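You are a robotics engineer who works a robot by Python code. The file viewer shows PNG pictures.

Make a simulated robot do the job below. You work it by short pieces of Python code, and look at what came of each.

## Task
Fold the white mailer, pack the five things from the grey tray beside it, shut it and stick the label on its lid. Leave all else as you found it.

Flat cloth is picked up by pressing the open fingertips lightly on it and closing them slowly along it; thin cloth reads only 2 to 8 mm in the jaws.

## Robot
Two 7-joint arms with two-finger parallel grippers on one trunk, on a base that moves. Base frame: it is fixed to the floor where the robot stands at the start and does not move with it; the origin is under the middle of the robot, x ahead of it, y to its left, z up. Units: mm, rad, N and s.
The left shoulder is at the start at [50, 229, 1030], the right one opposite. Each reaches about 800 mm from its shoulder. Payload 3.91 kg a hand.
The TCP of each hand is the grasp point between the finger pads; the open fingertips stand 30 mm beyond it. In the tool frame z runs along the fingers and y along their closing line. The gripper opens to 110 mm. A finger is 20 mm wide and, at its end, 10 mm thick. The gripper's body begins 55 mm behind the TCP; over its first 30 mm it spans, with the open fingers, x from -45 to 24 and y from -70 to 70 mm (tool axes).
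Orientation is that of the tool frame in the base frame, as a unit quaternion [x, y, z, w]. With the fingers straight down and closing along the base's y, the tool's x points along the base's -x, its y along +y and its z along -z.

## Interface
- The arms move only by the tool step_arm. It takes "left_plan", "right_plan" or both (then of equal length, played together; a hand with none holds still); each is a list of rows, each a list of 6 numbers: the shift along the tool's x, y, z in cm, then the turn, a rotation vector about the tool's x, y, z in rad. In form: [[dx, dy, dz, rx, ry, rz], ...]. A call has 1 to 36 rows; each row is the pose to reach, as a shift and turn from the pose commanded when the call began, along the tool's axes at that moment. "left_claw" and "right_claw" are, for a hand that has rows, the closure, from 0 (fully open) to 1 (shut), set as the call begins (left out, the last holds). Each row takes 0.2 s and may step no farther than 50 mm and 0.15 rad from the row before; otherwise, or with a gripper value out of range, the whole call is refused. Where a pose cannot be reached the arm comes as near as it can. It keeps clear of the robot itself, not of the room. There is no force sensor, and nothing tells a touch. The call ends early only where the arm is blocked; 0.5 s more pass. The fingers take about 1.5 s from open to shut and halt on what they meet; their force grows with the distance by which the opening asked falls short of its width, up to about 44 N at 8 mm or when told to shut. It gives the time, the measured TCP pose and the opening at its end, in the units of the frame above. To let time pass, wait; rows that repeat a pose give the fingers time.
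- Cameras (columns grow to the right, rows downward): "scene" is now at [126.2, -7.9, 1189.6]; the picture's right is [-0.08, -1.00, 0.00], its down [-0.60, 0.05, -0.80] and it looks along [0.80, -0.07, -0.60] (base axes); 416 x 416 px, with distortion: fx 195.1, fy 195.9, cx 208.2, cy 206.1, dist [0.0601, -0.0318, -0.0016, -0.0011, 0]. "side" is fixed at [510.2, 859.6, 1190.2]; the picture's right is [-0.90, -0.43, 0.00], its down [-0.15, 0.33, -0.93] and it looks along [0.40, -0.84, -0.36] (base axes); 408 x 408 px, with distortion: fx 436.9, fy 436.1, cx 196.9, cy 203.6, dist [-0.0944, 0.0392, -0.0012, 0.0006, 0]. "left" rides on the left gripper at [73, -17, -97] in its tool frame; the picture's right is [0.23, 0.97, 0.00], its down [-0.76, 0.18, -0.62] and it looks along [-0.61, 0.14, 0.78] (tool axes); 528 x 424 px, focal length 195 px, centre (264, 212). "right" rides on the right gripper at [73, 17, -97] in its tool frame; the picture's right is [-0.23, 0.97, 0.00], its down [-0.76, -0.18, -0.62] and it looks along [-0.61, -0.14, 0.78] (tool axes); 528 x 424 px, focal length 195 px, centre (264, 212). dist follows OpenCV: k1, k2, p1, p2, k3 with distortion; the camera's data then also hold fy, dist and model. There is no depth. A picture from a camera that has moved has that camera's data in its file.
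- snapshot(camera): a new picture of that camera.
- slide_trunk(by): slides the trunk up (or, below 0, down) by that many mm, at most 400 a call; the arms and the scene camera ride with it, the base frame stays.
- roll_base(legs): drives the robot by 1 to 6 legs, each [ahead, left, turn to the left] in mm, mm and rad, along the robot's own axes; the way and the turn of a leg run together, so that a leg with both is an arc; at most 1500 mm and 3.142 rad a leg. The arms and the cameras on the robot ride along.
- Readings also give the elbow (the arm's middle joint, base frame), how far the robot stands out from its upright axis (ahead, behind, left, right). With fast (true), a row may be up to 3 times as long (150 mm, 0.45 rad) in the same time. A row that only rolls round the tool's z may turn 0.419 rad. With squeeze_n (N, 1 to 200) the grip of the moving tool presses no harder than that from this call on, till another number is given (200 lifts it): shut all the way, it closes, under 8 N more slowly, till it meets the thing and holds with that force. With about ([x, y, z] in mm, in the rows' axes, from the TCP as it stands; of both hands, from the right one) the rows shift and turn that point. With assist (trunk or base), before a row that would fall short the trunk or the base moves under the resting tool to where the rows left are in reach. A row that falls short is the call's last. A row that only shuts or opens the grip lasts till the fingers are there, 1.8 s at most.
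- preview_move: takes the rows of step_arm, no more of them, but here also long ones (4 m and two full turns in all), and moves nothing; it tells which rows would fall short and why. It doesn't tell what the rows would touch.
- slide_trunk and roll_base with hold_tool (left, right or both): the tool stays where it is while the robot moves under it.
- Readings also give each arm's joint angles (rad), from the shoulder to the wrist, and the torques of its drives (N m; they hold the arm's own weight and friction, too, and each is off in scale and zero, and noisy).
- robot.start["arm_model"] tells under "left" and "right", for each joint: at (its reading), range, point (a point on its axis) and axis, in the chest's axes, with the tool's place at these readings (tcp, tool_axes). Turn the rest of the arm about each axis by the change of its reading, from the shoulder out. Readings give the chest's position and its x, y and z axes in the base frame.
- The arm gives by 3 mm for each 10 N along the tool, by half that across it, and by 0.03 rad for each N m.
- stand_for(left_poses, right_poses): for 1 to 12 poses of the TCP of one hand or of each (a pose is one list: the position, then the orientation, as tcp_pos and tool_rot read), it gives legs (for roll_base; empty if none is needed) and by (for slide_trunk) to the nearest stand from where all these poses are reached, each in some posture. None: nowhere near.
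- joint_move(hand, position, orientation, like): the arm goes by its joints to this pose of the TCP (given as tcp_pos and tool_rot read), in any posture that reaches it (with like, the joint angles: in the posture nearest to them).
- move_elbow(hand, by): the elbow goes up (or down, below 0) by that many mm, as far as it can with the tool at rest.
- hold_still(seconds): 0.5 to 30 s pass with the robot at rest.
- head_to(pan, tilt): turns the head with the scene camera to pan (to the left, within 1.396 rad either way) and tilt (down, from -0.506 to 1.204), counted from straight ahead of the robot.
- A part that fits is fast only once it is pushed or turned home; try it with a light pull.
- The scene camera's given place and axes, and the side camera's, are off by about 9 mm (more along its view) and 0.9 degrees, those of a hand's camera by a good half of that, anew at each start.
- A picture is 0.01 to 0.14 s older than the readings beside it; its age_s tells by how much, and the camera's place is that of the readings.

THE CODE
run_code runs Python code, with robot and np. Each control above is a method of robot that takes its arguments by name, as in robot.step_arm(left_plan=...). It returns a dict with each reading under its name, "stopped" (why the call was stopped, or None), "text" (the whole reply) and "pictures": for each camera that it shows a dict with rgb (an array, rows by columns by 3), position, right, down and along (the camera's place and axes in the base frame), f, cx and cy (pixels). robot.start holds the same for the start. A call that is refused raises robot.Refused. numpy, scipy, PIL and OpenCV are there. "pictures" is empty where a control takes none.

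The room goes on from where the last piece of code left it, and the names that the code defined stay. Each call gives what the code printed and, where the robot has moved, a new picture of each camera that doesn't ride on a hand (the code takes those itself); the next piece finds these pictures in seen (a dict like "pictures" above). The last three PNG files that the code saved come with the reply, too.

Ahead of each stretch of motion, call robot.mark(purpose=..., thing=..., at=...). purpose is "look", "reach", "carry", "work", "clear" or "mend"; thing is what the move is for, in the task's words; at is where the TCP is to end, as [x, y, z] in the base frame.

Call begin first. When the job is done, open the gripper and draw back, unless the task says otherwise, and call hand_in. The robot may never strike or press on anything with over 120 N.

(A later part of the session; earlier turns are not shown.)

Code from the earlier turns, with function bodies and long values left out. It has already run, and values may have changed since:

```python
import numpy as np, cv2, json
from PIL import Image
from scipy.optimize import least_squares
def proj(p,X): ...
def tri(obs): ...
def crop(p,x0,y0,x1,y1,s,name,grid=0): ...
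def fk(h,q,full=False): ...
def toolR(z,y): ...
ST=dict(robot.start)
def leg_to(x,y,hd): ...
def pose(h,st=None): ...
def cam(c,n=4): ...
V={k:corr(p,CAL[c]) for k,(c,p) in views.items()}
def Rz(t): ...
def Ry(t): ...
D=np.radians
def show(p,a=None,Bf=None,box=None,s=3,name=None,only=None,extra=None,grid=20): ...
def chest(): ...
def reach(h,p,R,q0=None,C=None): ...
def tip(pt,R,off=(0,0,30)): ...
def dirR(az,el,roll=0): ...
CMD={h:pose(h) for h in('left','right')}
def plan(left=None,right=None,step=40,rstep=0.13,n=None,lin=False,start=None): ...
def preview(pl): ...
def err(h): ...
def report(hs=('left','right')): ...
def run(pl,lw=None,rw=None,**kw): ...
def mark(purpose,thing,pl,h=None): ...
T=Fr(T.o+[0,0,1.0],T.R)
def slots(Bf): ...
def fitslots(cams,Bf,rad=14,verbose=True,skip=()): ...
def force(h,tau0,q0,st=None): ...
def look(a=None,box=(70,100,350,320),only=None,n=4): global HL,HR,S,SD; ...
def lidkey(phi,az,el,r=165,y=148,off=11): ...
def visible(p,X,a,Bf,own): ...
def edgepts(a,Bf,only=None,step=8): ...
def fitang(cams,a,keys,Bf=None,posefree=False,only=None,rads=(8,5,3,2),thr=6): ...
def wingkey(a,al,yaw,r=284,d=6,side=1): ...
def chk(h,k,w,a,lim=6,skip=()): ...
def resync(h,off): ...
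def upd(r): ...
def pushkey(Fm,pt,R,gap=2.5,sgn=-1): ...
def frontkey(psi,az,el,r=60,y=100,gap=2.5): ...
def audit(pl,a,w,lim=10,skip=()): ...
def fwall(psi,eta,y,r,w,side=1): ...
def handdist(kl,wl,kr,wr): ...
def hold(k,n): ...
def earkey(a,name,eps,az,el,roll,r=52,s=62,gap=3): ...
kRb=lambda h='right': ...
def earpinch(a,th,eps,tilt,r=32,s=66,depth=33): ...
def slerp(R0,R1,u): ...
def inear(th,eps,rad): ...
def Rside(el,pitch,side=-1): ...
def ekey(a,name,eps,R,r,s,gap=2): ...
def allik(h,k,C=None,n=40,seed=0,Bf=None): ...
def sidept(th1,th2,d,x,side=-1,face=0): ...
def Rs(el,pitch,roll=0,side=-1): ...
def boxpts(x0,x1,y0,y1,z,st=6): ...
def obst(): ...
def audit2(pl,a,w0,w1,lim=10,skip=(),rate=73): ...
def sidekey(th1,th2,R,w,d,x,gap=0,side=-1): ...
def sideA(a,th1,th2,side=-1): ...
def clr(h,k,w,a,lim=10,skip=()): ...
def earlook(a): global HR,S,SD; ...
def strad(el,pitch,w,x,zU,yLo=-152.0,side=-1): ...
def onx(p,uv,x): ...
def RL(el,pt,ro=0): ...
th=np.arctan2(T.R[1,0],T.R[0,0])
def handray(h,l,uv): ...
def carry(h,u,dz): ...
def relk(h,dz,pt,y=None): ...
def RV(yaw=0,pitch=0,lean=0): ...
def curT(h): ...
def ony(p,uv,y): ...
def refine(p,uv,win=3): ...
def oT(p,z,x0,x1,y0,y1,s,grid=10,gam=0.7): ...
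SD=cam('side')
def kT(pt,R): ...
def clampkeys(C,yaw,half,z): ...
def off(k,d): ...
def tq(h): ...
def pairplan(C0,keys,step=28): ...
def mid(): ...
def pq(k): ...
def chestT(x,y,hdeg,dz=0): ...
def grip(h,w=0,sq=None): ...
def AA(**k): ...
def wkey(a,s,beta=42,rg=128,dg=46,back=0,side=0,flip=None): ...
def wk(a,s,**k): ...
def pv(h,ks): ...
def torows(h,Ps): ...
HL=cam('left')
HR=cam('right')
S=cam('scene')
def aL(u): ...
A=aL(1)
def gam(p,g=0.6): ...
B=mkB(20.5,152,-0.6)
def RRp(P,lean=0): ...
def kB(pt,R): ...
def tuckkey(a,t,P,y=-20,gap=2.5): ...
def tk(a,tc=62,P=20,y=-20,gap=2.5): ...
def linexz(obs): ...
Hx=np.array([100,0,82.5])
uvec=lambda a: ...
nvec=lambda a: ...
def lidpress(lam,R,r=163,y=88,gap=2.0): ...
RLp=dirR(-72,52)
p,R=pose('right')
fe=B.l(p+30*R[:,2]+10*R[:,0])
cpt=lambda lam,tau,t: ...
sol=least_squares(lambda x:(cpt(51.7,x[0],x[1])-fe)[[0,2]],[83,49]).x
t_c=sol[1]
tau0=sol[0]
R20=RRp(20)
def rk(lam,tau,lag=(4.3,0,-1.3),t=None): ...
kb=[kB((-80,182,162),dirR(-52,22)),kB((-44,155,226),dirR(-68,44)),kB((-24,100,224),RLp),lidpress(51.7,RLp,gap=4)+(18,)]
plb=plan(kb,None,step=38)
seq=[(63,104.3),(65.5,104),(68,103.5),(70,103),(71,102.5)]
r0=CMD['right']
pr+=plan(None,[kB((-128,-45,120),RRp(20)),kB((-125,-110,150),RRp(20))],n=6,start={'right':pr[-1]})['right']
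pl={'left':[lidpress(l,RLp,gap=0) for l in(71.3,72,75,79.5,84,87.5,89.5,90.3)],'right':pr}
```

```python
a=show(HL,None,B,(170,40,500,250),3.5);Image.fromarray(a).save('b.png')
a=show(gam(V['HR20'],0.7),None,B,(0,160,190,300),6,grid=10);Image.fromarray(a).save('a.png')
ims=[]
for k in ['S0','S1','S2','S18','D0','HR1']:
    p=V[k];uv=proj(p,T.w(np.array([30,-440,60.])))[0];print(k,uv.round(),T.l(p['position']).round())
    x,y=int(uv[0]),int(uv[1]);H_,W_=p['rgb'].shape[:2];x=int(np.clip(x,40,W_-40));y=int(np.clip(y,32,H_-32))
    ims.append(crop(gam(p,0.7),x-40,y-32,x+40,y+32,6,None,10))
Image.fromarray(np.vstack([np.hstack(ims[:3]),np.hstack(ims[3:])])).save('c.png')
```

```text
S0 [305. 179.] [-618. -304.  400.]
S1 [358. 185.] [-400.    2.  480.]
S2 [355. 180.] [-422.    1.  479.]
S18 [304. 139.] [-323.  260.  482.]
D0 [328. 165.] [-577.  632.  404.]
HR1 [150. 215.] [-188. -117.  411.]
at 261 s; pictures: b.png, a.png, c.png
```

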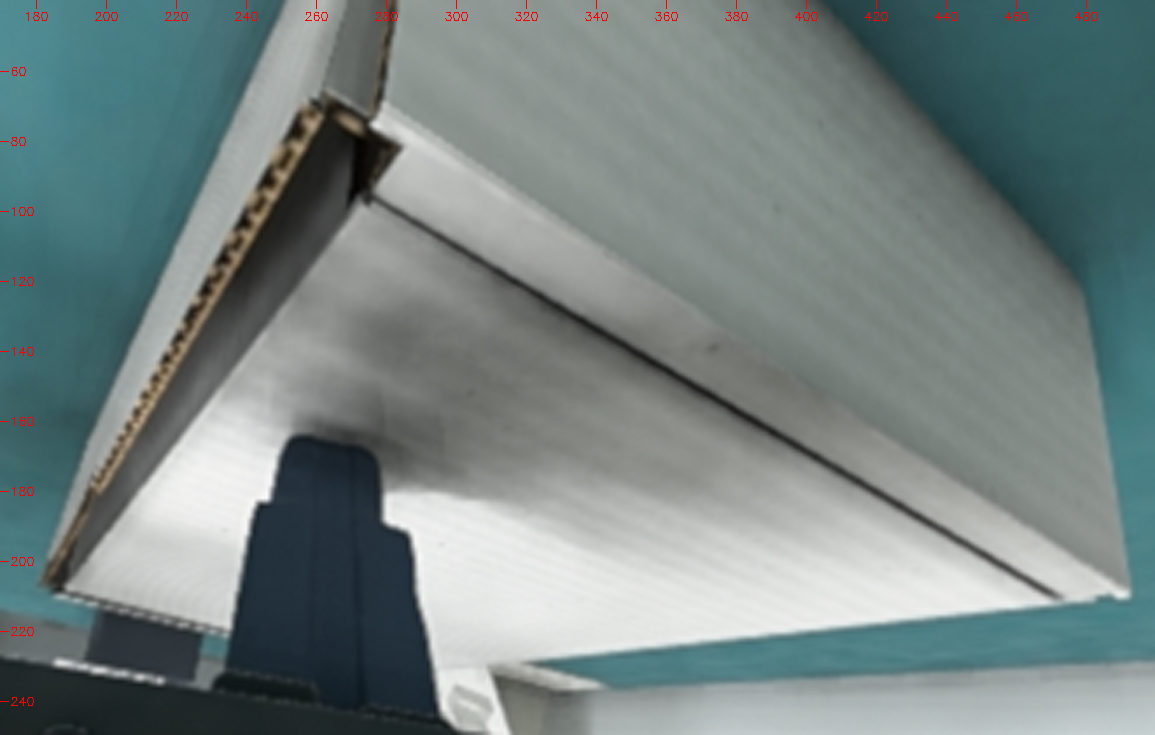

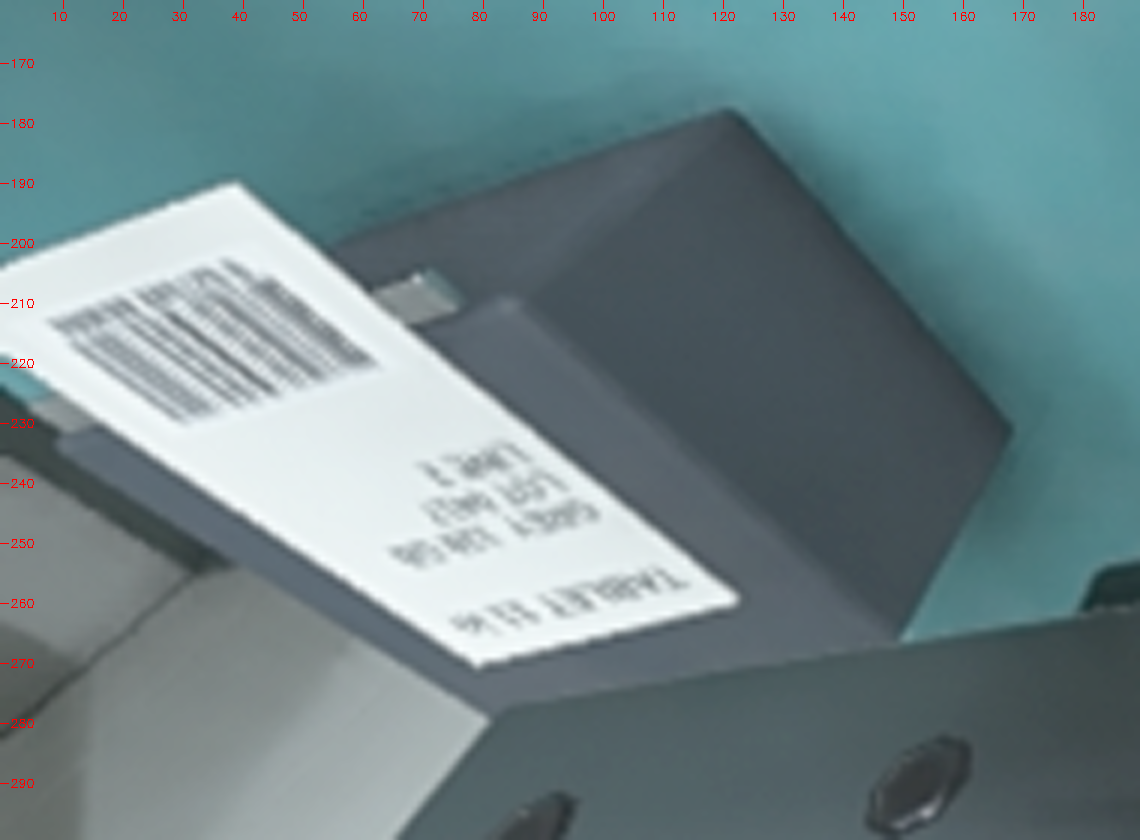

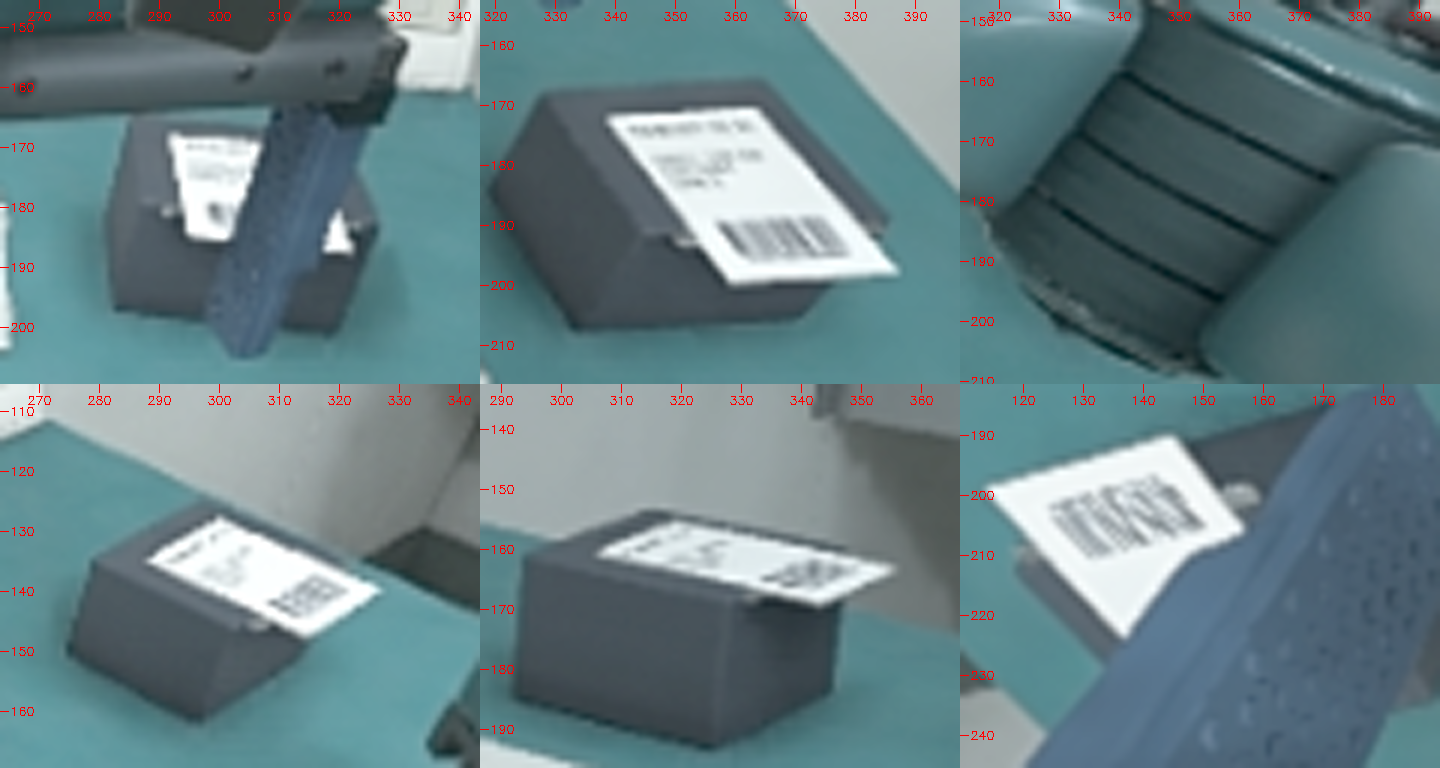

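```python
obsL={'nl':[('HR20',(38.5,189.7)),('S1',(359,199.8)),('S18',(314,147.7)),('D0',(343,169.5)),('HR1',(145,189.7))],
'nr':[('S1',(387.6,198)),('S18',(327,139.7)),('D0',(356,163)),('HR1',(113.7,198.5))],
'fl':[('HR20',(123,259.5)),('S1',(338.3,171.7)),('S18',(287.7,135)),('D0',(306,161.3))],
'fr':[('HR20',(79,271)),('S1',(362.7,170.7)),('S18',(300,127.5)),('D0',(319,155.5))],
'bar':[('HR20',(69,205)),('S1',(351,193)),('S18',(307.5,146)),('HR1',(155,198.3))],
'dtl':[('HR20',(85,209)),('S1',(345,191.5)),('S18',(301,145.5)),('D0',(326,168.5))]}
LB={}
for k,o in obsL.items():
    X,res=tri([(V[c],uv) for c,uv in o]);LB[k]=T.l(X);print(k,LB[k].round(1),np.round(res,1))
def labR(yaw,el,cam):
    "closing line upright; cam=+1: camera on the left (+y)"
    z=Rz(D(yaw))@np.array([np.cos(D(el)),0,-np.sin(D(el))]);x=Rz(D(yaw))@np.array([0,cam,0.]);return np.stack([x,np.cross(z,x),z],1)
for cm in(1,-1):
    print('cam',cm)
    for nm,k in(('disp',tip((-17,-443,70),labR(0,0,cm))),('lid',tip((-14,152,97),labR(0,6,cm))),('lid20',tip((-14,152,97),labR(20,6,cm)))):
        s=allik('right',k,Bf=T,n=30);seenq=[]
        for q,el,m in s:
            key=(np.sign(q[5]),np.sign(q[4]),np.sign(q[6]))
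            if key in seenq:continue
            seenq.append(key);print('  ',nm,q.round(2),el.round(),round(m,2))
```

```text
nl [ -36.6 -403.2   70. ] [0.6 1.2 2.2 0.3 0.9]
nr [ -34.5 -478.3   72.6] [1.2 0.9 0.5 0.9]
fl [  77.8 -398.2   70.5] [0.8 1.8 1.1 1.5]
fr [  81.  -472.3   72.7] [0.4 0.9 1.5 0.3]
bar [ -13.3 -394.1   69.7] [1.9 1.9 0.5 0.9]
dtl [  -1.  -381.3   68.6] [3.7 2.9 4.1 2.2]
cam 1
   disp [ 0.24  1.53 -1.2   1.41  1.47  0.98  1.72] [-403. -387.  314.] 1.03
   disp [-0.22  0.51  0.72  1.41  2.08 -0.71  0.02] [-459. -241.   83.] 0.79
   disp [-0.57  1.45 -0.29  1.42 -1.79 -0.88 -1.41] [-424. -386.  298.] 0.59
   disp [ 0.7   0.15  1.69  1.41  0.85 -1.66 -0.08] [-223. -145.  109.] 0.35
   disp [-0.44  0.78  0.46  1.41 -0.29  0.49  2.7 ] [-493. -302.  143.] 0.3
   lid [ 0.2   0.18 -1.11  1.97  2.07  1.24 -0.38] [-347. -115.   43.] 0.54
   lid [ 0.14  0.15 -1.07  1.97 -1.1  -1.19  2.73] [-362. -107.   39.] 0.27
   lid [ 1.09  0.21 -1.96  1.97 -0.45 -1.89 -2.88] [-147. -126.  195.] 0.12
   lid20 [-0.02  0.25 -0.8   2.11 -0.74 -0.67  2.42] [-409. -142.   40.] 0.4
   lid20 [ 0.29  0.46 -1.13  2.11  2.34  0.93 -0.36] [-327. -200.   72.] 0.4
   lid20 [ 1.23  0.41 -2.11  2.11  2.58  1.52  0.36] [-145. -189.  238.] 0.28
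   lid20 [ 1.15  0.46 -2.02  2.11 -0.6  -1.47 -2.86] [-159. -200.  218.] 0.14
   lid20 [-0.39 -0.3  -0.4   2.11  0.07 -0.39  1.09] [-510.   21.   65.] 0.1
cam -1
   disp [ 0.34  1.53 -1.32  1.41  1.47  0.98 -1.43] [-402. -387.  315.] 1.03
   disp [ 0.48  1.53 -1.46  1.42 -1.66 -0.99  1.71] [-401. -387.  316.] 1.02
   disp [ 0.58  0.14  1.57  1.42 -2.15  1.57 -0.01] [-249. -143.   90.] 0.44
   disp [-0.4   0.73  0.5   1.41  2.68 -0.51  2.82] [-490. -292.  131.] 0.18
   lid [ 0.18  0.17 -1.1   1.97 -1.08 -1.22 -0.39] [-352. -113.   42.] 0.54
   lid [-0.15 -0.08 -0.79  1.97  1.89  0.84  2.56] [-449.  -40.   37.] 0.33
   lid [ 1.14  0.19 -2.    1.97 -0.41 -1.91  0.31] [-140. -121.  207.] 0.1
   lid [ 1.05  0.22 -1.93  1.97  2.65  1.87 -2.92] [-153. -130.  187.] 0.09
   lid [ 1.69 -0.28 -2.5   1.97 -2.77  1.92 -2.04] [-120.   16.  364.] 0.06
   lid20 [-0.22  0.02 -0.59  2.11 -0.53 -0.49 -1.18] [-466.  -74.   38.] 0.4
   lid20 [ 1.27  0.39 -2.15  2.11 -0.54 -1.54  0.4 ] [-139. -183.  248.] 0.4
   lid20 [-0.09  0.18 -0.73  2.11  2.44  0.61  2.29] [-430. -121.   37.] 0.4
   lid20 [ 1.28  0.39 -2.16  2.11  2.61  1.54 -2.74] [-138. -182.  249.] 0.25
   lid20 [-0.39 -0.29 -0.4   2.11  0.05 -0.39 -2.02] [-509.   17.   64.] 0.11
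at 261 s; pictures: none, as the robot has not moved
```

```python
def RP(P,roll,yaw=0):
    "pitched P from straight down, camera rolled from the far/top side toward the right"
    R=RRp(P);Rr=R@Rz(D(roll))
    if (Rr[:,0][1]>0 and roll!=0): Rr=R@Rz(D(-roll))
    return Rz(D(yaw))@Rr
print(np.round(RP(90,90,17)-labR(17,0,-1),3).max())
Lc=np.array([-35.5,-440.8,71.2]);lyaw=2.0;gy=15
Rg=labR(lyaw+gy,0,-1);tipg=Lc+Rz(D(lyaw))@np.array([16.5,0,0])
kr=[kT((-88,-150,150),RP(24,20,0)),kT((-85,-340,128),RP(52,55,5)),kT((-80,-450,84),RP(83,86,15)),kT(tipg-Rg[:,2]*38,Rg)+(22,)]
Rl=toolR([0,0,-1],np.cross([0,0,-1],[np.cos(D(35)),np.sin(D(35)),0]));print(Rl.round(2))
l0=CMD['left']
kl=[off(l0,[-2,0,25])+(14,),kB((35,25,140),Rl)]
pl=plan(kl,kr,step=42)
pl={'left':[off(l0,[0,0,-2.5])]*2+pl['left'][:],'right':pl['right']+[pl['right'][-1]]*2}
preview(pl);audit2(pl,A,8,24,lim=10,skip=('tablet',))
Rp=B.R@Ry(D(8.5))@labR(gy,0,-1)
def kW(pt,Rw): return B.w(np.array(pt,float))-30*Rw[:,2],Rw
rest=[kT(tipg,Rg),kT(tipg+np.array([-70,0,20]),Rg),kT((-110,-300,115),Rg),kT((-80,-100,125),Rg),kW((-60,-60,125),Rp),kW((-38,0,100),Rp),kW((-85,-12,108),Rp),kW((-130,-120,130),Rp)]
print(pv('right',pl['right'][1::2]+rest))
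print(pv('left',pl['left'][1::3]+[kB((45,0,84),Rl),kB((-45,0,84),Rl),kB((-45,28,84),Rl),kB((45,-28,84),Rl)]))
```

```text
0.0
[[ 0.82  0.57  0.  ]
 [ 0.57 -0.82  0.  ]
 [ 0.    0.   -1.  ]]
preview 21 rows: every row is in reach
left 0 [-70.  77.  85.] w22 [(-1.9, 'lid', 'f-'), (-1.6, 'lid', 'f+'), (-1.1, 'lid', 'f+')] ik 0.001 elbow [-191.  575.  442.]
left 1 [-70.  77.  85.] w24 [(-1.9, 'lid', 'f-'), (-1.9, 'lid', 'f-'), (-1.1, 'lid', 'f+')] ik 0.001 elbow [-191.  575.  442.]
left 2 [-71.  77.  94.] w24 [(1.0, 'tuck', 'f-'), (1.3, 'lid', 'f+'), (1.4, 'lid', 'f-')] ik 0.001 elbow [-195.  578.  445.]
right hand would fall short: row 14, 15, 16, 17, 18 (row 14: joint 2, 3 at its end (1 is at the shoulder); short by 142.0 mm and 0.0 rad; the last pose is in reach with the trunk moved by 50.0 mm; with assist the robot looks for a place from which the rows are in reach)
every row is in reach
at 261 s; pictures: scene, side
```

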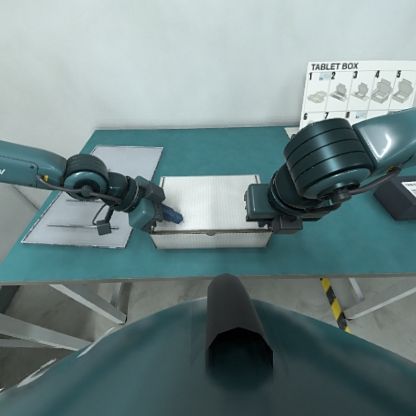

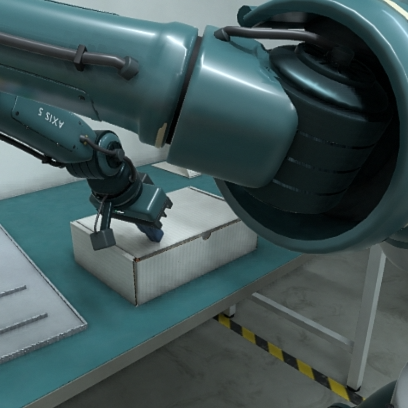

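```python
def probe(Ps):
    p,R=Ps[-1];out=[]
    for sg in(1,-1):
        t=pv('right',Ps+[(p,R@Rz(sg*0.4*i)) for i in range(1,13)])
        import re
        m=re.search(r'row (\d+): ([^;]*);',t);out.append((int(m.group(1))-len(Ps),m.group(2)[:16]) if m else None)
    return out
def ownq(Ps,h='right'):
    q=np.array(ST[h+'_joint angles'])
    for p,R in Ps:
        q,e=reach(h,p,R,q);print(T.l(p+30*R[:,2]).round(),q.round(2),round(e,3),T.l(chest().w(fk(h,q,True)[2][3])).round())
ownq(pl['right'][1::2]+rest)
print(probe(pl['right'][:19]))
```

```text
[-98. -20. 150.] [ 1.87  0.92 -1.83  2.45 -1.85  1.4   1.67] 0.0 [-221. -314.  398.]
[-91. -99. 150.] [ 1.89  1.26 -1.87  2.47 -1.89  1.35  1.49] 0.001 [-309. -369.  373.]
[ -87. -173.  150.] [ 1.9   1.58 -1.89  2.43 -1.91  1.26  1.3 ] 0.0 [-400. -389.  343.]
[ -86. -243.  144.] [ 1.88  1.89 -1.92  2.36 -1.93  1.02  1.12] 0.0 [-491. -378.  313.]
[ -86. -307.  134.] [ 1.88  2.07 -1.98  2.23 -1.84  0.76  0.97] 0.0 [-542. -358.  296.]
[ -85. -358.  124.] [ 1.92  2.15 -2.07  2.04 -1.53  0.54  0.67] 0.0 [-561. -346.  281.]
[ -84. -407.  110.] [ 2.19  2.23 -2.24  1.76 -1.02  0.64  0.16] 0.001 [-555. -332.  230.]
[ -82. -442.   94.] [ 2.46  2.3  -2.37  1.47 -0.77  0.83 -0.07] 0.0 [-529. -319.  183.]
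[ -67. -451.   76.] [ 2.71  2.35 -2.49  1.22 -0.63  1.   -0.19] 0.001 [-489. -308.  148.]
[ -55. -451.   71.] [ 2.82  2.37 -2.53  1.13 -0.65  1.06 -0.2 ] 0.001 [-469. -303.  136.]
[ -19. -440.   71.] [ 2.93  2.42 -2.53  1.17 -0.8   1.02 -0.12] 0.028 [-449. -292.  121.]
[ -89. -440.   91.] [ 2.71  2.46 -2.35  1.31 -0.75  1.08 -0.09] 0.001 [-502. -285.  129.]
[-110. -300.  115.] [ 2.25  2.53 -2.46  1.94 -0.43  0.6  -0.29] 0.0 [-598. -266.  177.]
[ -80. -100.  125.] [ 1.42  1.41 -2.52  2.37  1.82  1.14 -2.41] 0.0 [-360. -383.  319.]
[-40.  93. 125.] [ 1.25  0.57 -2.11  2.34  2.6   1.64 -2.82] 0.0 [-164. -234.  250.]
[-17. 152. 100.] [ 1.19  0.37 -2.04  2.12  2.67  1.63 -2.81] 0.001 [-145. -175.  226.]
[-65. 141. 108.] [ 1.15  0.37 -2.09  2.26  2.6   1.77 -2.85] 0.0 [-150. -176.  216.]
[-111.   33.  130.] [ 1.2   0.7  -2.35  2.47  2.3   1.76 -2.78] 0.074 [-193. -270.  242.]
[(9, 'joint 3, 7 at it'), (8, 'joint 1, 7 at it')]
at 261 s; pictures: scene, side
```

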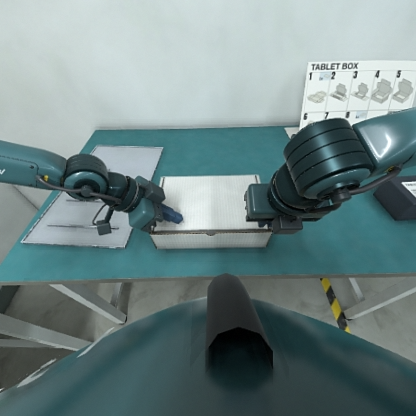

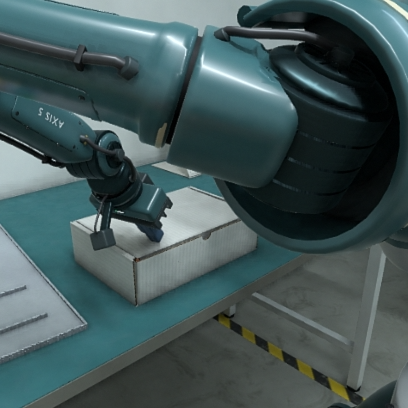

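```python
def simstand(x,y,hd,verbose=True):
    C1=chest();C2=chestT(x,y,hd);st=(C2.w(C1.l(CMD['right'][0])),C2.R@C1.R.T@CMD['right'][1])
    kr=[kT((-110,-230,140),RP(40,35,0)),kT((-90,-400,100),RP(72,75,10)),kT(tipg-Rg[:,2]*38,Rg)+(22,)]
    Ps=plan(None,kr,step=42,start={'right':st})['right']
    Ps+=plan(None,rest,step=42,start={'right':Ps[-1]})['right']
    q=np.array(ST['right_joint angles']);print('stand',x,y,hd,'start',T.l(st[0]+30*st[1][:,2]).round())
    for i,(p,R) in enumerate(Ps):
        q,e=reach('right',p,R,q,C2)
        if i%3==2 or e>3e-3:print('  ',T.l(p+30*R[:,2]).round(),q.round(2),round(e,3),T.l(C2.w(fk('right',q,True)[2][3])).round())
simstand(-515,105,-14);simstand(-560,100,-8)
```

```text
stand -515 105 -14 start [-192.  -84.  150.]
   [-133. -174.  145.] [ 1.78  1.02 -1.85  2.33 -2.07  1.2   1.65] 0.0 [-412. -418.  377.]
   [-104. -268.  135.] [ 1.66  1.35 -1.87  2.22 -2.27  0.76  1.64] 0.0 [-510. -440.  346.]
   [ -98. -350.  116.] [ 1.53  1.51 -1.94  1.99 -2.24  0.17  1.65] 0.0 [-560. -437.  335.]
   [ -85. -414.   94.] [ 1.25  1.43 -1.86  1.63 -2.21 -0.41  1.83] 0.0 [-539. -438.  319.]
   [ -55. -451.   71.] [ 1.12  1.16 -1.91  1.12 -2.18 -0.94  2.12] 0.0 [-468. -427.  276.]
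   [ -75. -440.   86.] [ 1.14  1.26 -1.91  1.28 -2.18 -0.89  2.06] 0.0 [-495. -434.  291.]
   [-107. -361.  109.] [ 1.12  1.42 -1.87  1.72 -2.02 -0.73  1.74] 0.0 [-541. -438.  310.]
   [-106. -240.  120.] [ 1.05  1.34 -1.83  2.05 -1.52 -0.68  1.1 ] 0.0 [-521. -436.  295.]
   [ -86. -130.  125.] [ 1.02  1.07 -1.8   2.17 -1.08 -0.81  0.57] 0.0 [-450. -418.  254.]
   [-66. -19. 125.] [ 1.02  0.7  -1.78  2.16 -0.72 -1.05  0.22] 0.0 [-361. -359.  210.]
   [-41.  89. 125.] [ 1.02  0.3  -1.72  1.98 -0.48 -1.23  0.05] 0.0 [-291. -263.  185.]
   [-55. 145. 106.] [ 0.96  0.13 -1.75  1.87 -0.52 -1.31  0.05] 0.0 [-283. -209.  163.]
   [-109.   58.  126.] [ 0.98  0.44 -1.81  2.23 -0.58 -1.37  0.04] 0.0 [-319. -297.  179.]
stand -560 100 -8 start [-219.  -54.  150.]
   [-151. -145.  147.] [ 1.8   1.   -1.85  2.31 -2.03  1.24  1.63] 0.0 [-399. -407.  381.]
   [-108. -241.  139.] [ 1.71  1.29 -1.87  2.2  -2.24  0.93  1.66] 0.0 [-480. -438.  352.]
   [ -99. -326.  123.] [ 1.59  1.52 -1.92  2.02 -2.28  0.36  1.68] 0.0 [-551. -444.  338.]
   [ -91. -396.  101.] [ 0.98  1.52 -1.52  1.74 -1.98 -0.2   1.55] 0.0 [-555. -444.  325.]
   [ -62. -445.   76.] [ 0.93  1.27 -1.63  1.19 -2.26 -0.79  2.1 ] 0.0 [-494. -433.  276.]
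   [ -28. -440.   73.] [ 0.95  1.14 -1.63  1.03 -2.27 -0.85  2.18] 0.0 [-462. -421.  257.]
   [-102. -406.  103.] [ 0.87  1.42 -1.59  1.5  -2.12 -0.78  1.93] 0.0 [-536. -441.  302.]
   [-109. -277.  117.] [ 0.81  1.42 -1.55  1.93 -1.64 -0.65  1.29] 0.0 [-537. -441.  299.]
   [ -93. -167.  124.] [ 0.81  1.21 -1.52  2.1  -1.16 -0.7   0.68] 0.0 [-489. -427.  256.]
   [-72. -56. 125.] [ 0.85  0.88 -1.55  2.11 -0.8  -0.88  0.24] 0.0 [-414. -380.  204.]
   [-50.  54. 125.] [ 0.91  0.49 -1.55  1.99 -0.54 -1.1   0.01] 0.0 [-339. -293.  171.]
   [-18. 152. 100.] [ 0.91  0.14 -1.56  1.65 -0.52 -1.11  0.  ] 0.0 [-304. -192.  153.]
   [-98.  99. 119.] [ 0.85  0.36 -1.6   2.05 -0.56 -1.29 -0.06] 0.0 [-335. -255.  148.]
at 261 s; pictures: none, as the robot has not moved
```

```python
l0=CMD['left']
pl={'left':[off(l0,[0,0,-2.6])]*2};mark('work','lid',pl);run(pl);print(tq('left'))
pl=plan([off(l0,[0,0,14])+(14,),kB((0,60,125),slerp(B.R.T@l0[1],Rl,0.6)),kB((40,30,142),Rl)],None,step=40)
preview(pl);mark('clear','lid',pl);run(pl)
look(A,(90,110,340,310));V['S29']=S;V['HL29']=HL;V['HR29']=HR;V['SD29']=SD
show(SD,None,B,(60,170,270,320),5.5,'side.png');
Image.fromarray(np.vstack([show(HL,None,B,s=2),show(HR,None,B,s=2)])).save('hands.png')
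```

```text
left tip(B) [-69.4  77.   87.1] err [ 0.7 -0.5  2. ] [0.001 0.002 0.002] w 0.2 q [ 2.02  0.77 -2.41  2.12 -1.44  0.31  3.  ] elb [-221.  431.  431.]
[ 8.88 -1.51  6.79 -0.31  0.01 -0.44  0.06]
preview 14 rows: every row is in reach
left tip(B) [ 39.3  29.9 142.9] err [-0.6 -0.2  0.9] [0.004 0.002 0.   ] w 0.2 q [ 1.9   0.17 -2.04  1.28 -1.12  1.3   1.58] elb [-138.  260.  435.]
at 264 s; pictures: scene, side, a.png, side.png, hands.png
```

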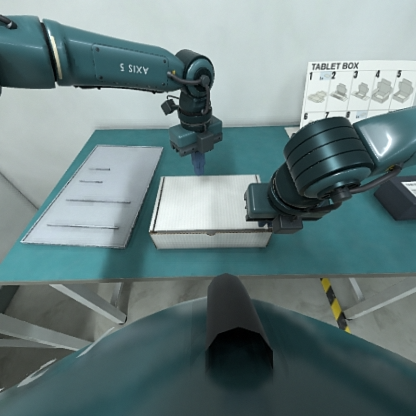

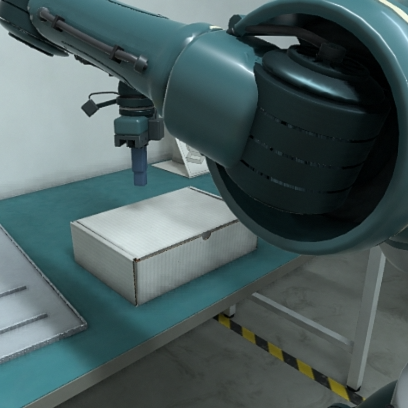

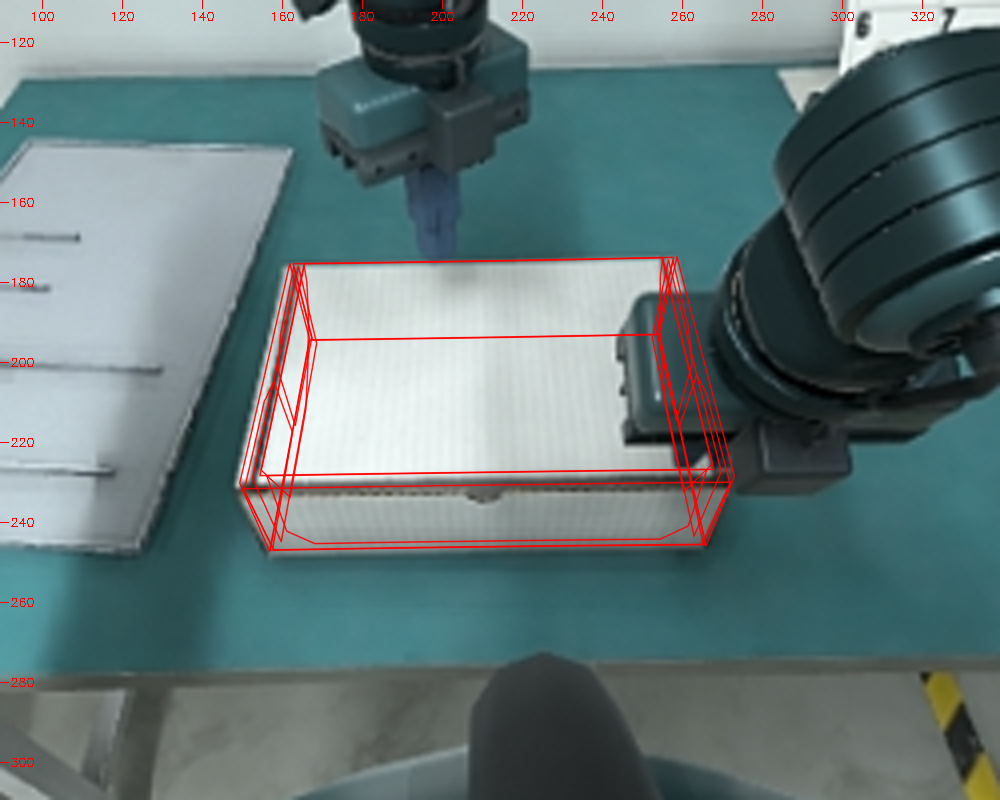

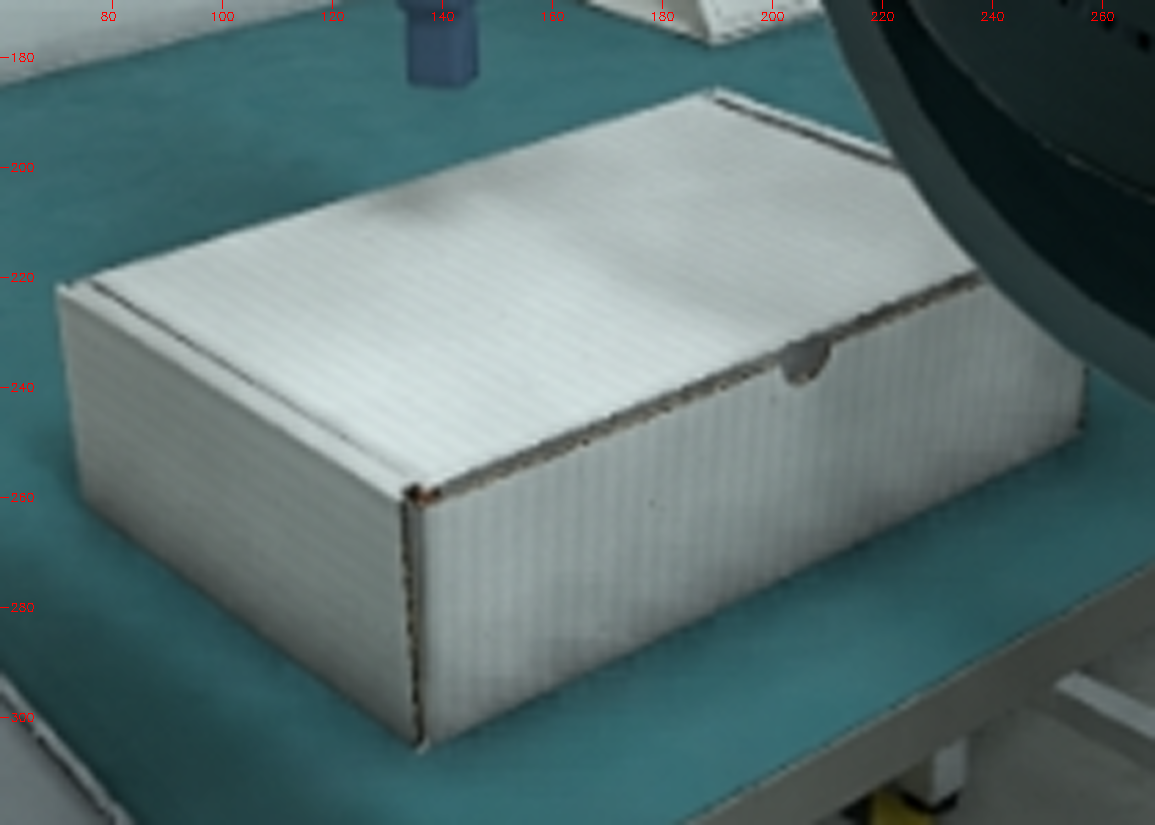

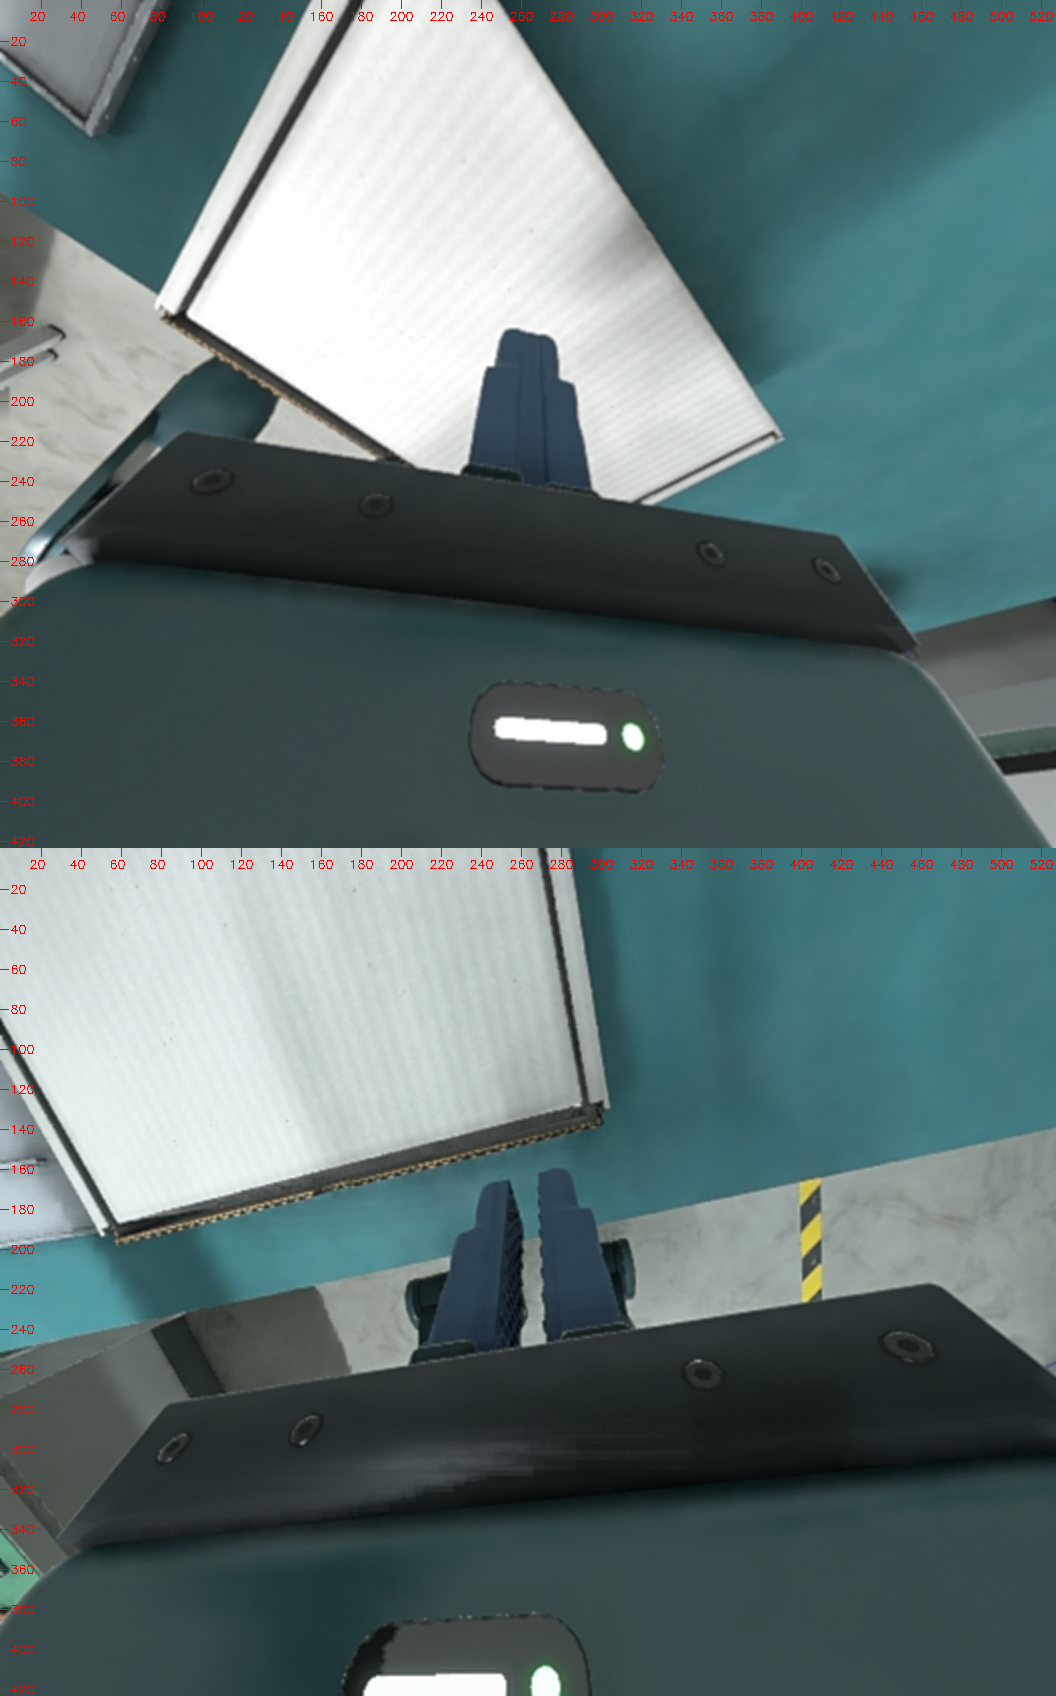

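```python
g=T.w(np.array([-525,105,0.]));leg=leg_to(g[0],g[1],th+D(-14));print(leg)
robot.mark(purpose='reach',thing='label',at=[round(float(v),1) for v in kT(tipg,Rg)[0]])
r=upd(robot.roll_base(legs=[leg],hold_tool='left'));print(r['stopped'])
for h in('left','right'):CMD[h]=pose(h)
report();X,Y,H=ST['robot x, y, heading'];print(T.l(np.array([X,Y,0.]))[:2].round(),np.degrees(H-th),ST['chest position'])
kr=[kT((-110,-230,140),RP(40,35,0)),kT((-90,-400,100),RP(72,75,10)),kT(tipg-Rg[:,2]*38,Rg)+(22,)]
pl=plan(None,kr,step=42);preview(pl);audit2(pl,A,8,24,lim=10,skip=('tablet',))
print(pv('right',pl['right'][1::2]+rest))
S=cam('scene');V['S30']=S;HL=cam('left');V['HL30']=HL
Image.fromarray(oT(HL,84,-100,140,-20,320,3.5,10)).save('b.png')
crop(gam(S,0.8),300,120,416,220,8,'a.png',10);
```

```text
[-54.82065763324653, -49.37902470437516, -0.2365747754467764]
None
left tip(B) [ 40.5  32.9 141.1] err [0. 0. 0.] [0. 0. 0.] w 0.2 q [ 1.95  0.55 -2.15  1.35 -1.16  1.3   1.5 ] elb [-154.  245.  437.]
right tip(B) [-219.6 -232.8  148.5] err [0. 0. 0.] [0. 0. 0.] w 8.3 q [ 1.85  0.65 -1.79  2.39 -1.81  1.43  1.76] elb [-345. -506.  411.]
[-525.  110.] -14.08165935175813 [373.2, 348.2, 1126.8]
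preview 15 rows: every row is in reach
every row is in reach
at 267 s; pictures: scene, side, b.png, a.png
```

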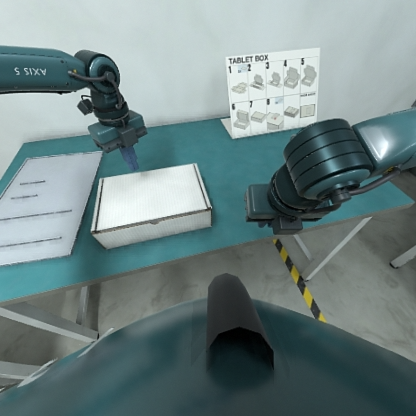

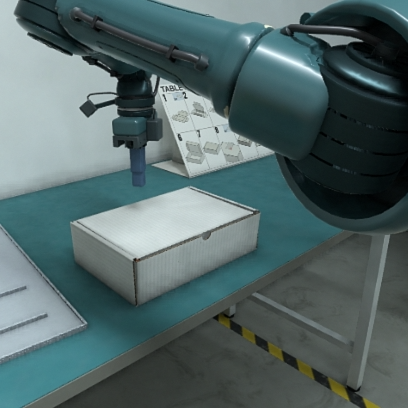

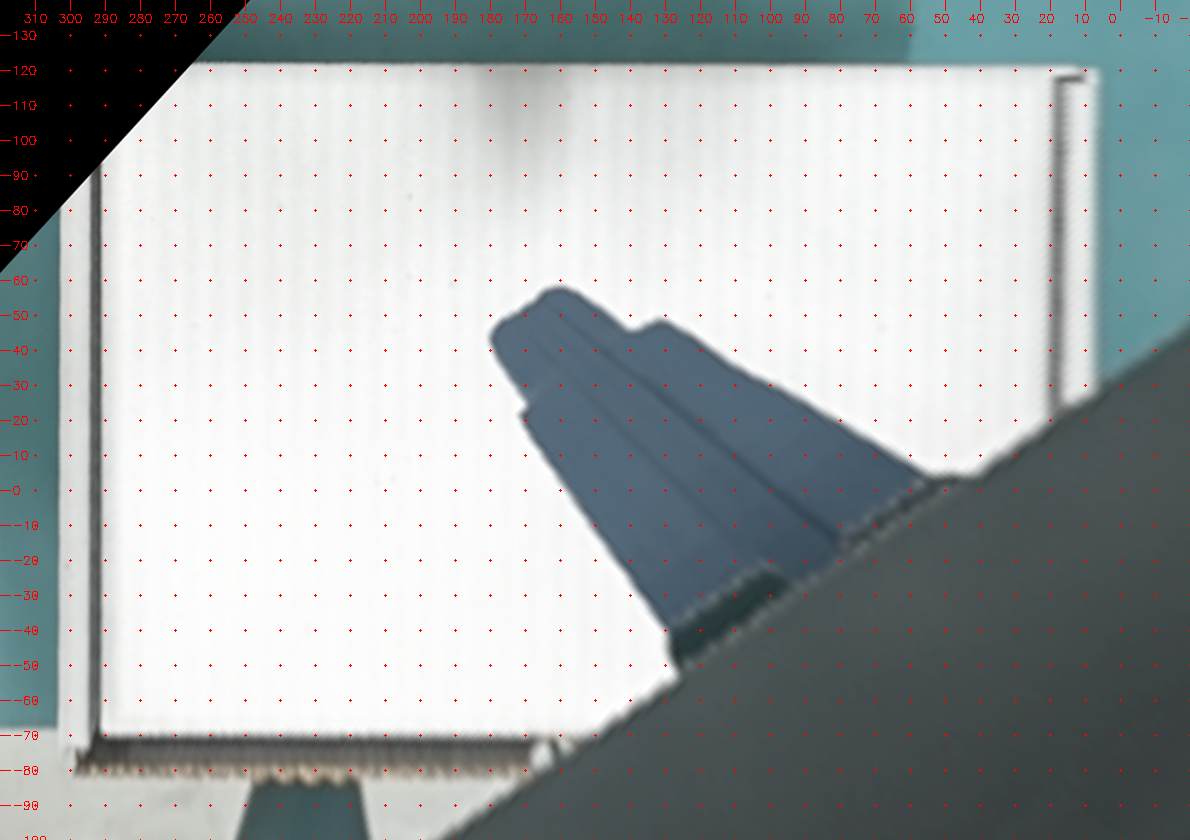

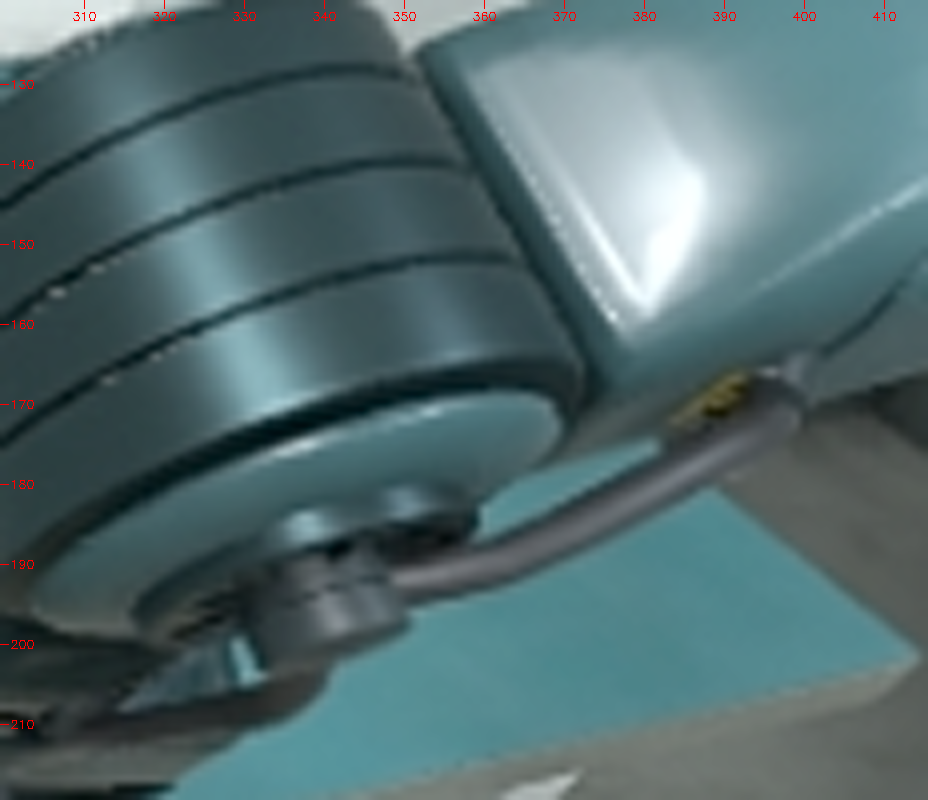

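```python
mark('reach','label',pl);run(pl,rw=22,squeeze_n=200)
HR=cam('right');S=cam('scene');V['HR31']=HR;V['S31']=S
Lpts=np.array([LB[k] for k in('nl','nr','fr','fl')])
segs=[(T.w(Lpts[i]),T.w(Lpts[(i+1)%4])) for i in range(4)]
try:
    im=show(gam(HR,0.8),None,B,(150,0,400,260),4,extra=segs)
except Exception as e:
    print(e);im=show(gam(HR,0.8),None,B,(150,0,400,260),4)
Image.fromarray(im).save('a.png')
crop(gam(HR,0.8),150,0,400,260,4,'b.png',10)
crop(gam(S,0.8),290,120,416,220,8,'c.png',10)
print(proj(HR,np.array([T.w(v) for v in Lpts])).round(1));p,R=pose('right');print(T.l(p+30*R[:,2]),T.l(HR['position']))
```

```text
right tip(B) [ -72.1 -603.1   71. ] err [-2.6  1.1 -0.2] [ 0.004  0.001 -0.003] w 22.3 q [ 1.19  1.11 -2.06  1.07 -2.1  -0.99  2.12] elb [-476. -576.  285.]
[[276.7 196.7]
 [252.  123.3]
 [249.5  64.9]
 [267.5 131.2]]
[ -57.936 -450.346   70.999] [-152.865 -546.179   57.545]
at 270 s; pictures: scene, side, a.png, b.png, c.png
```

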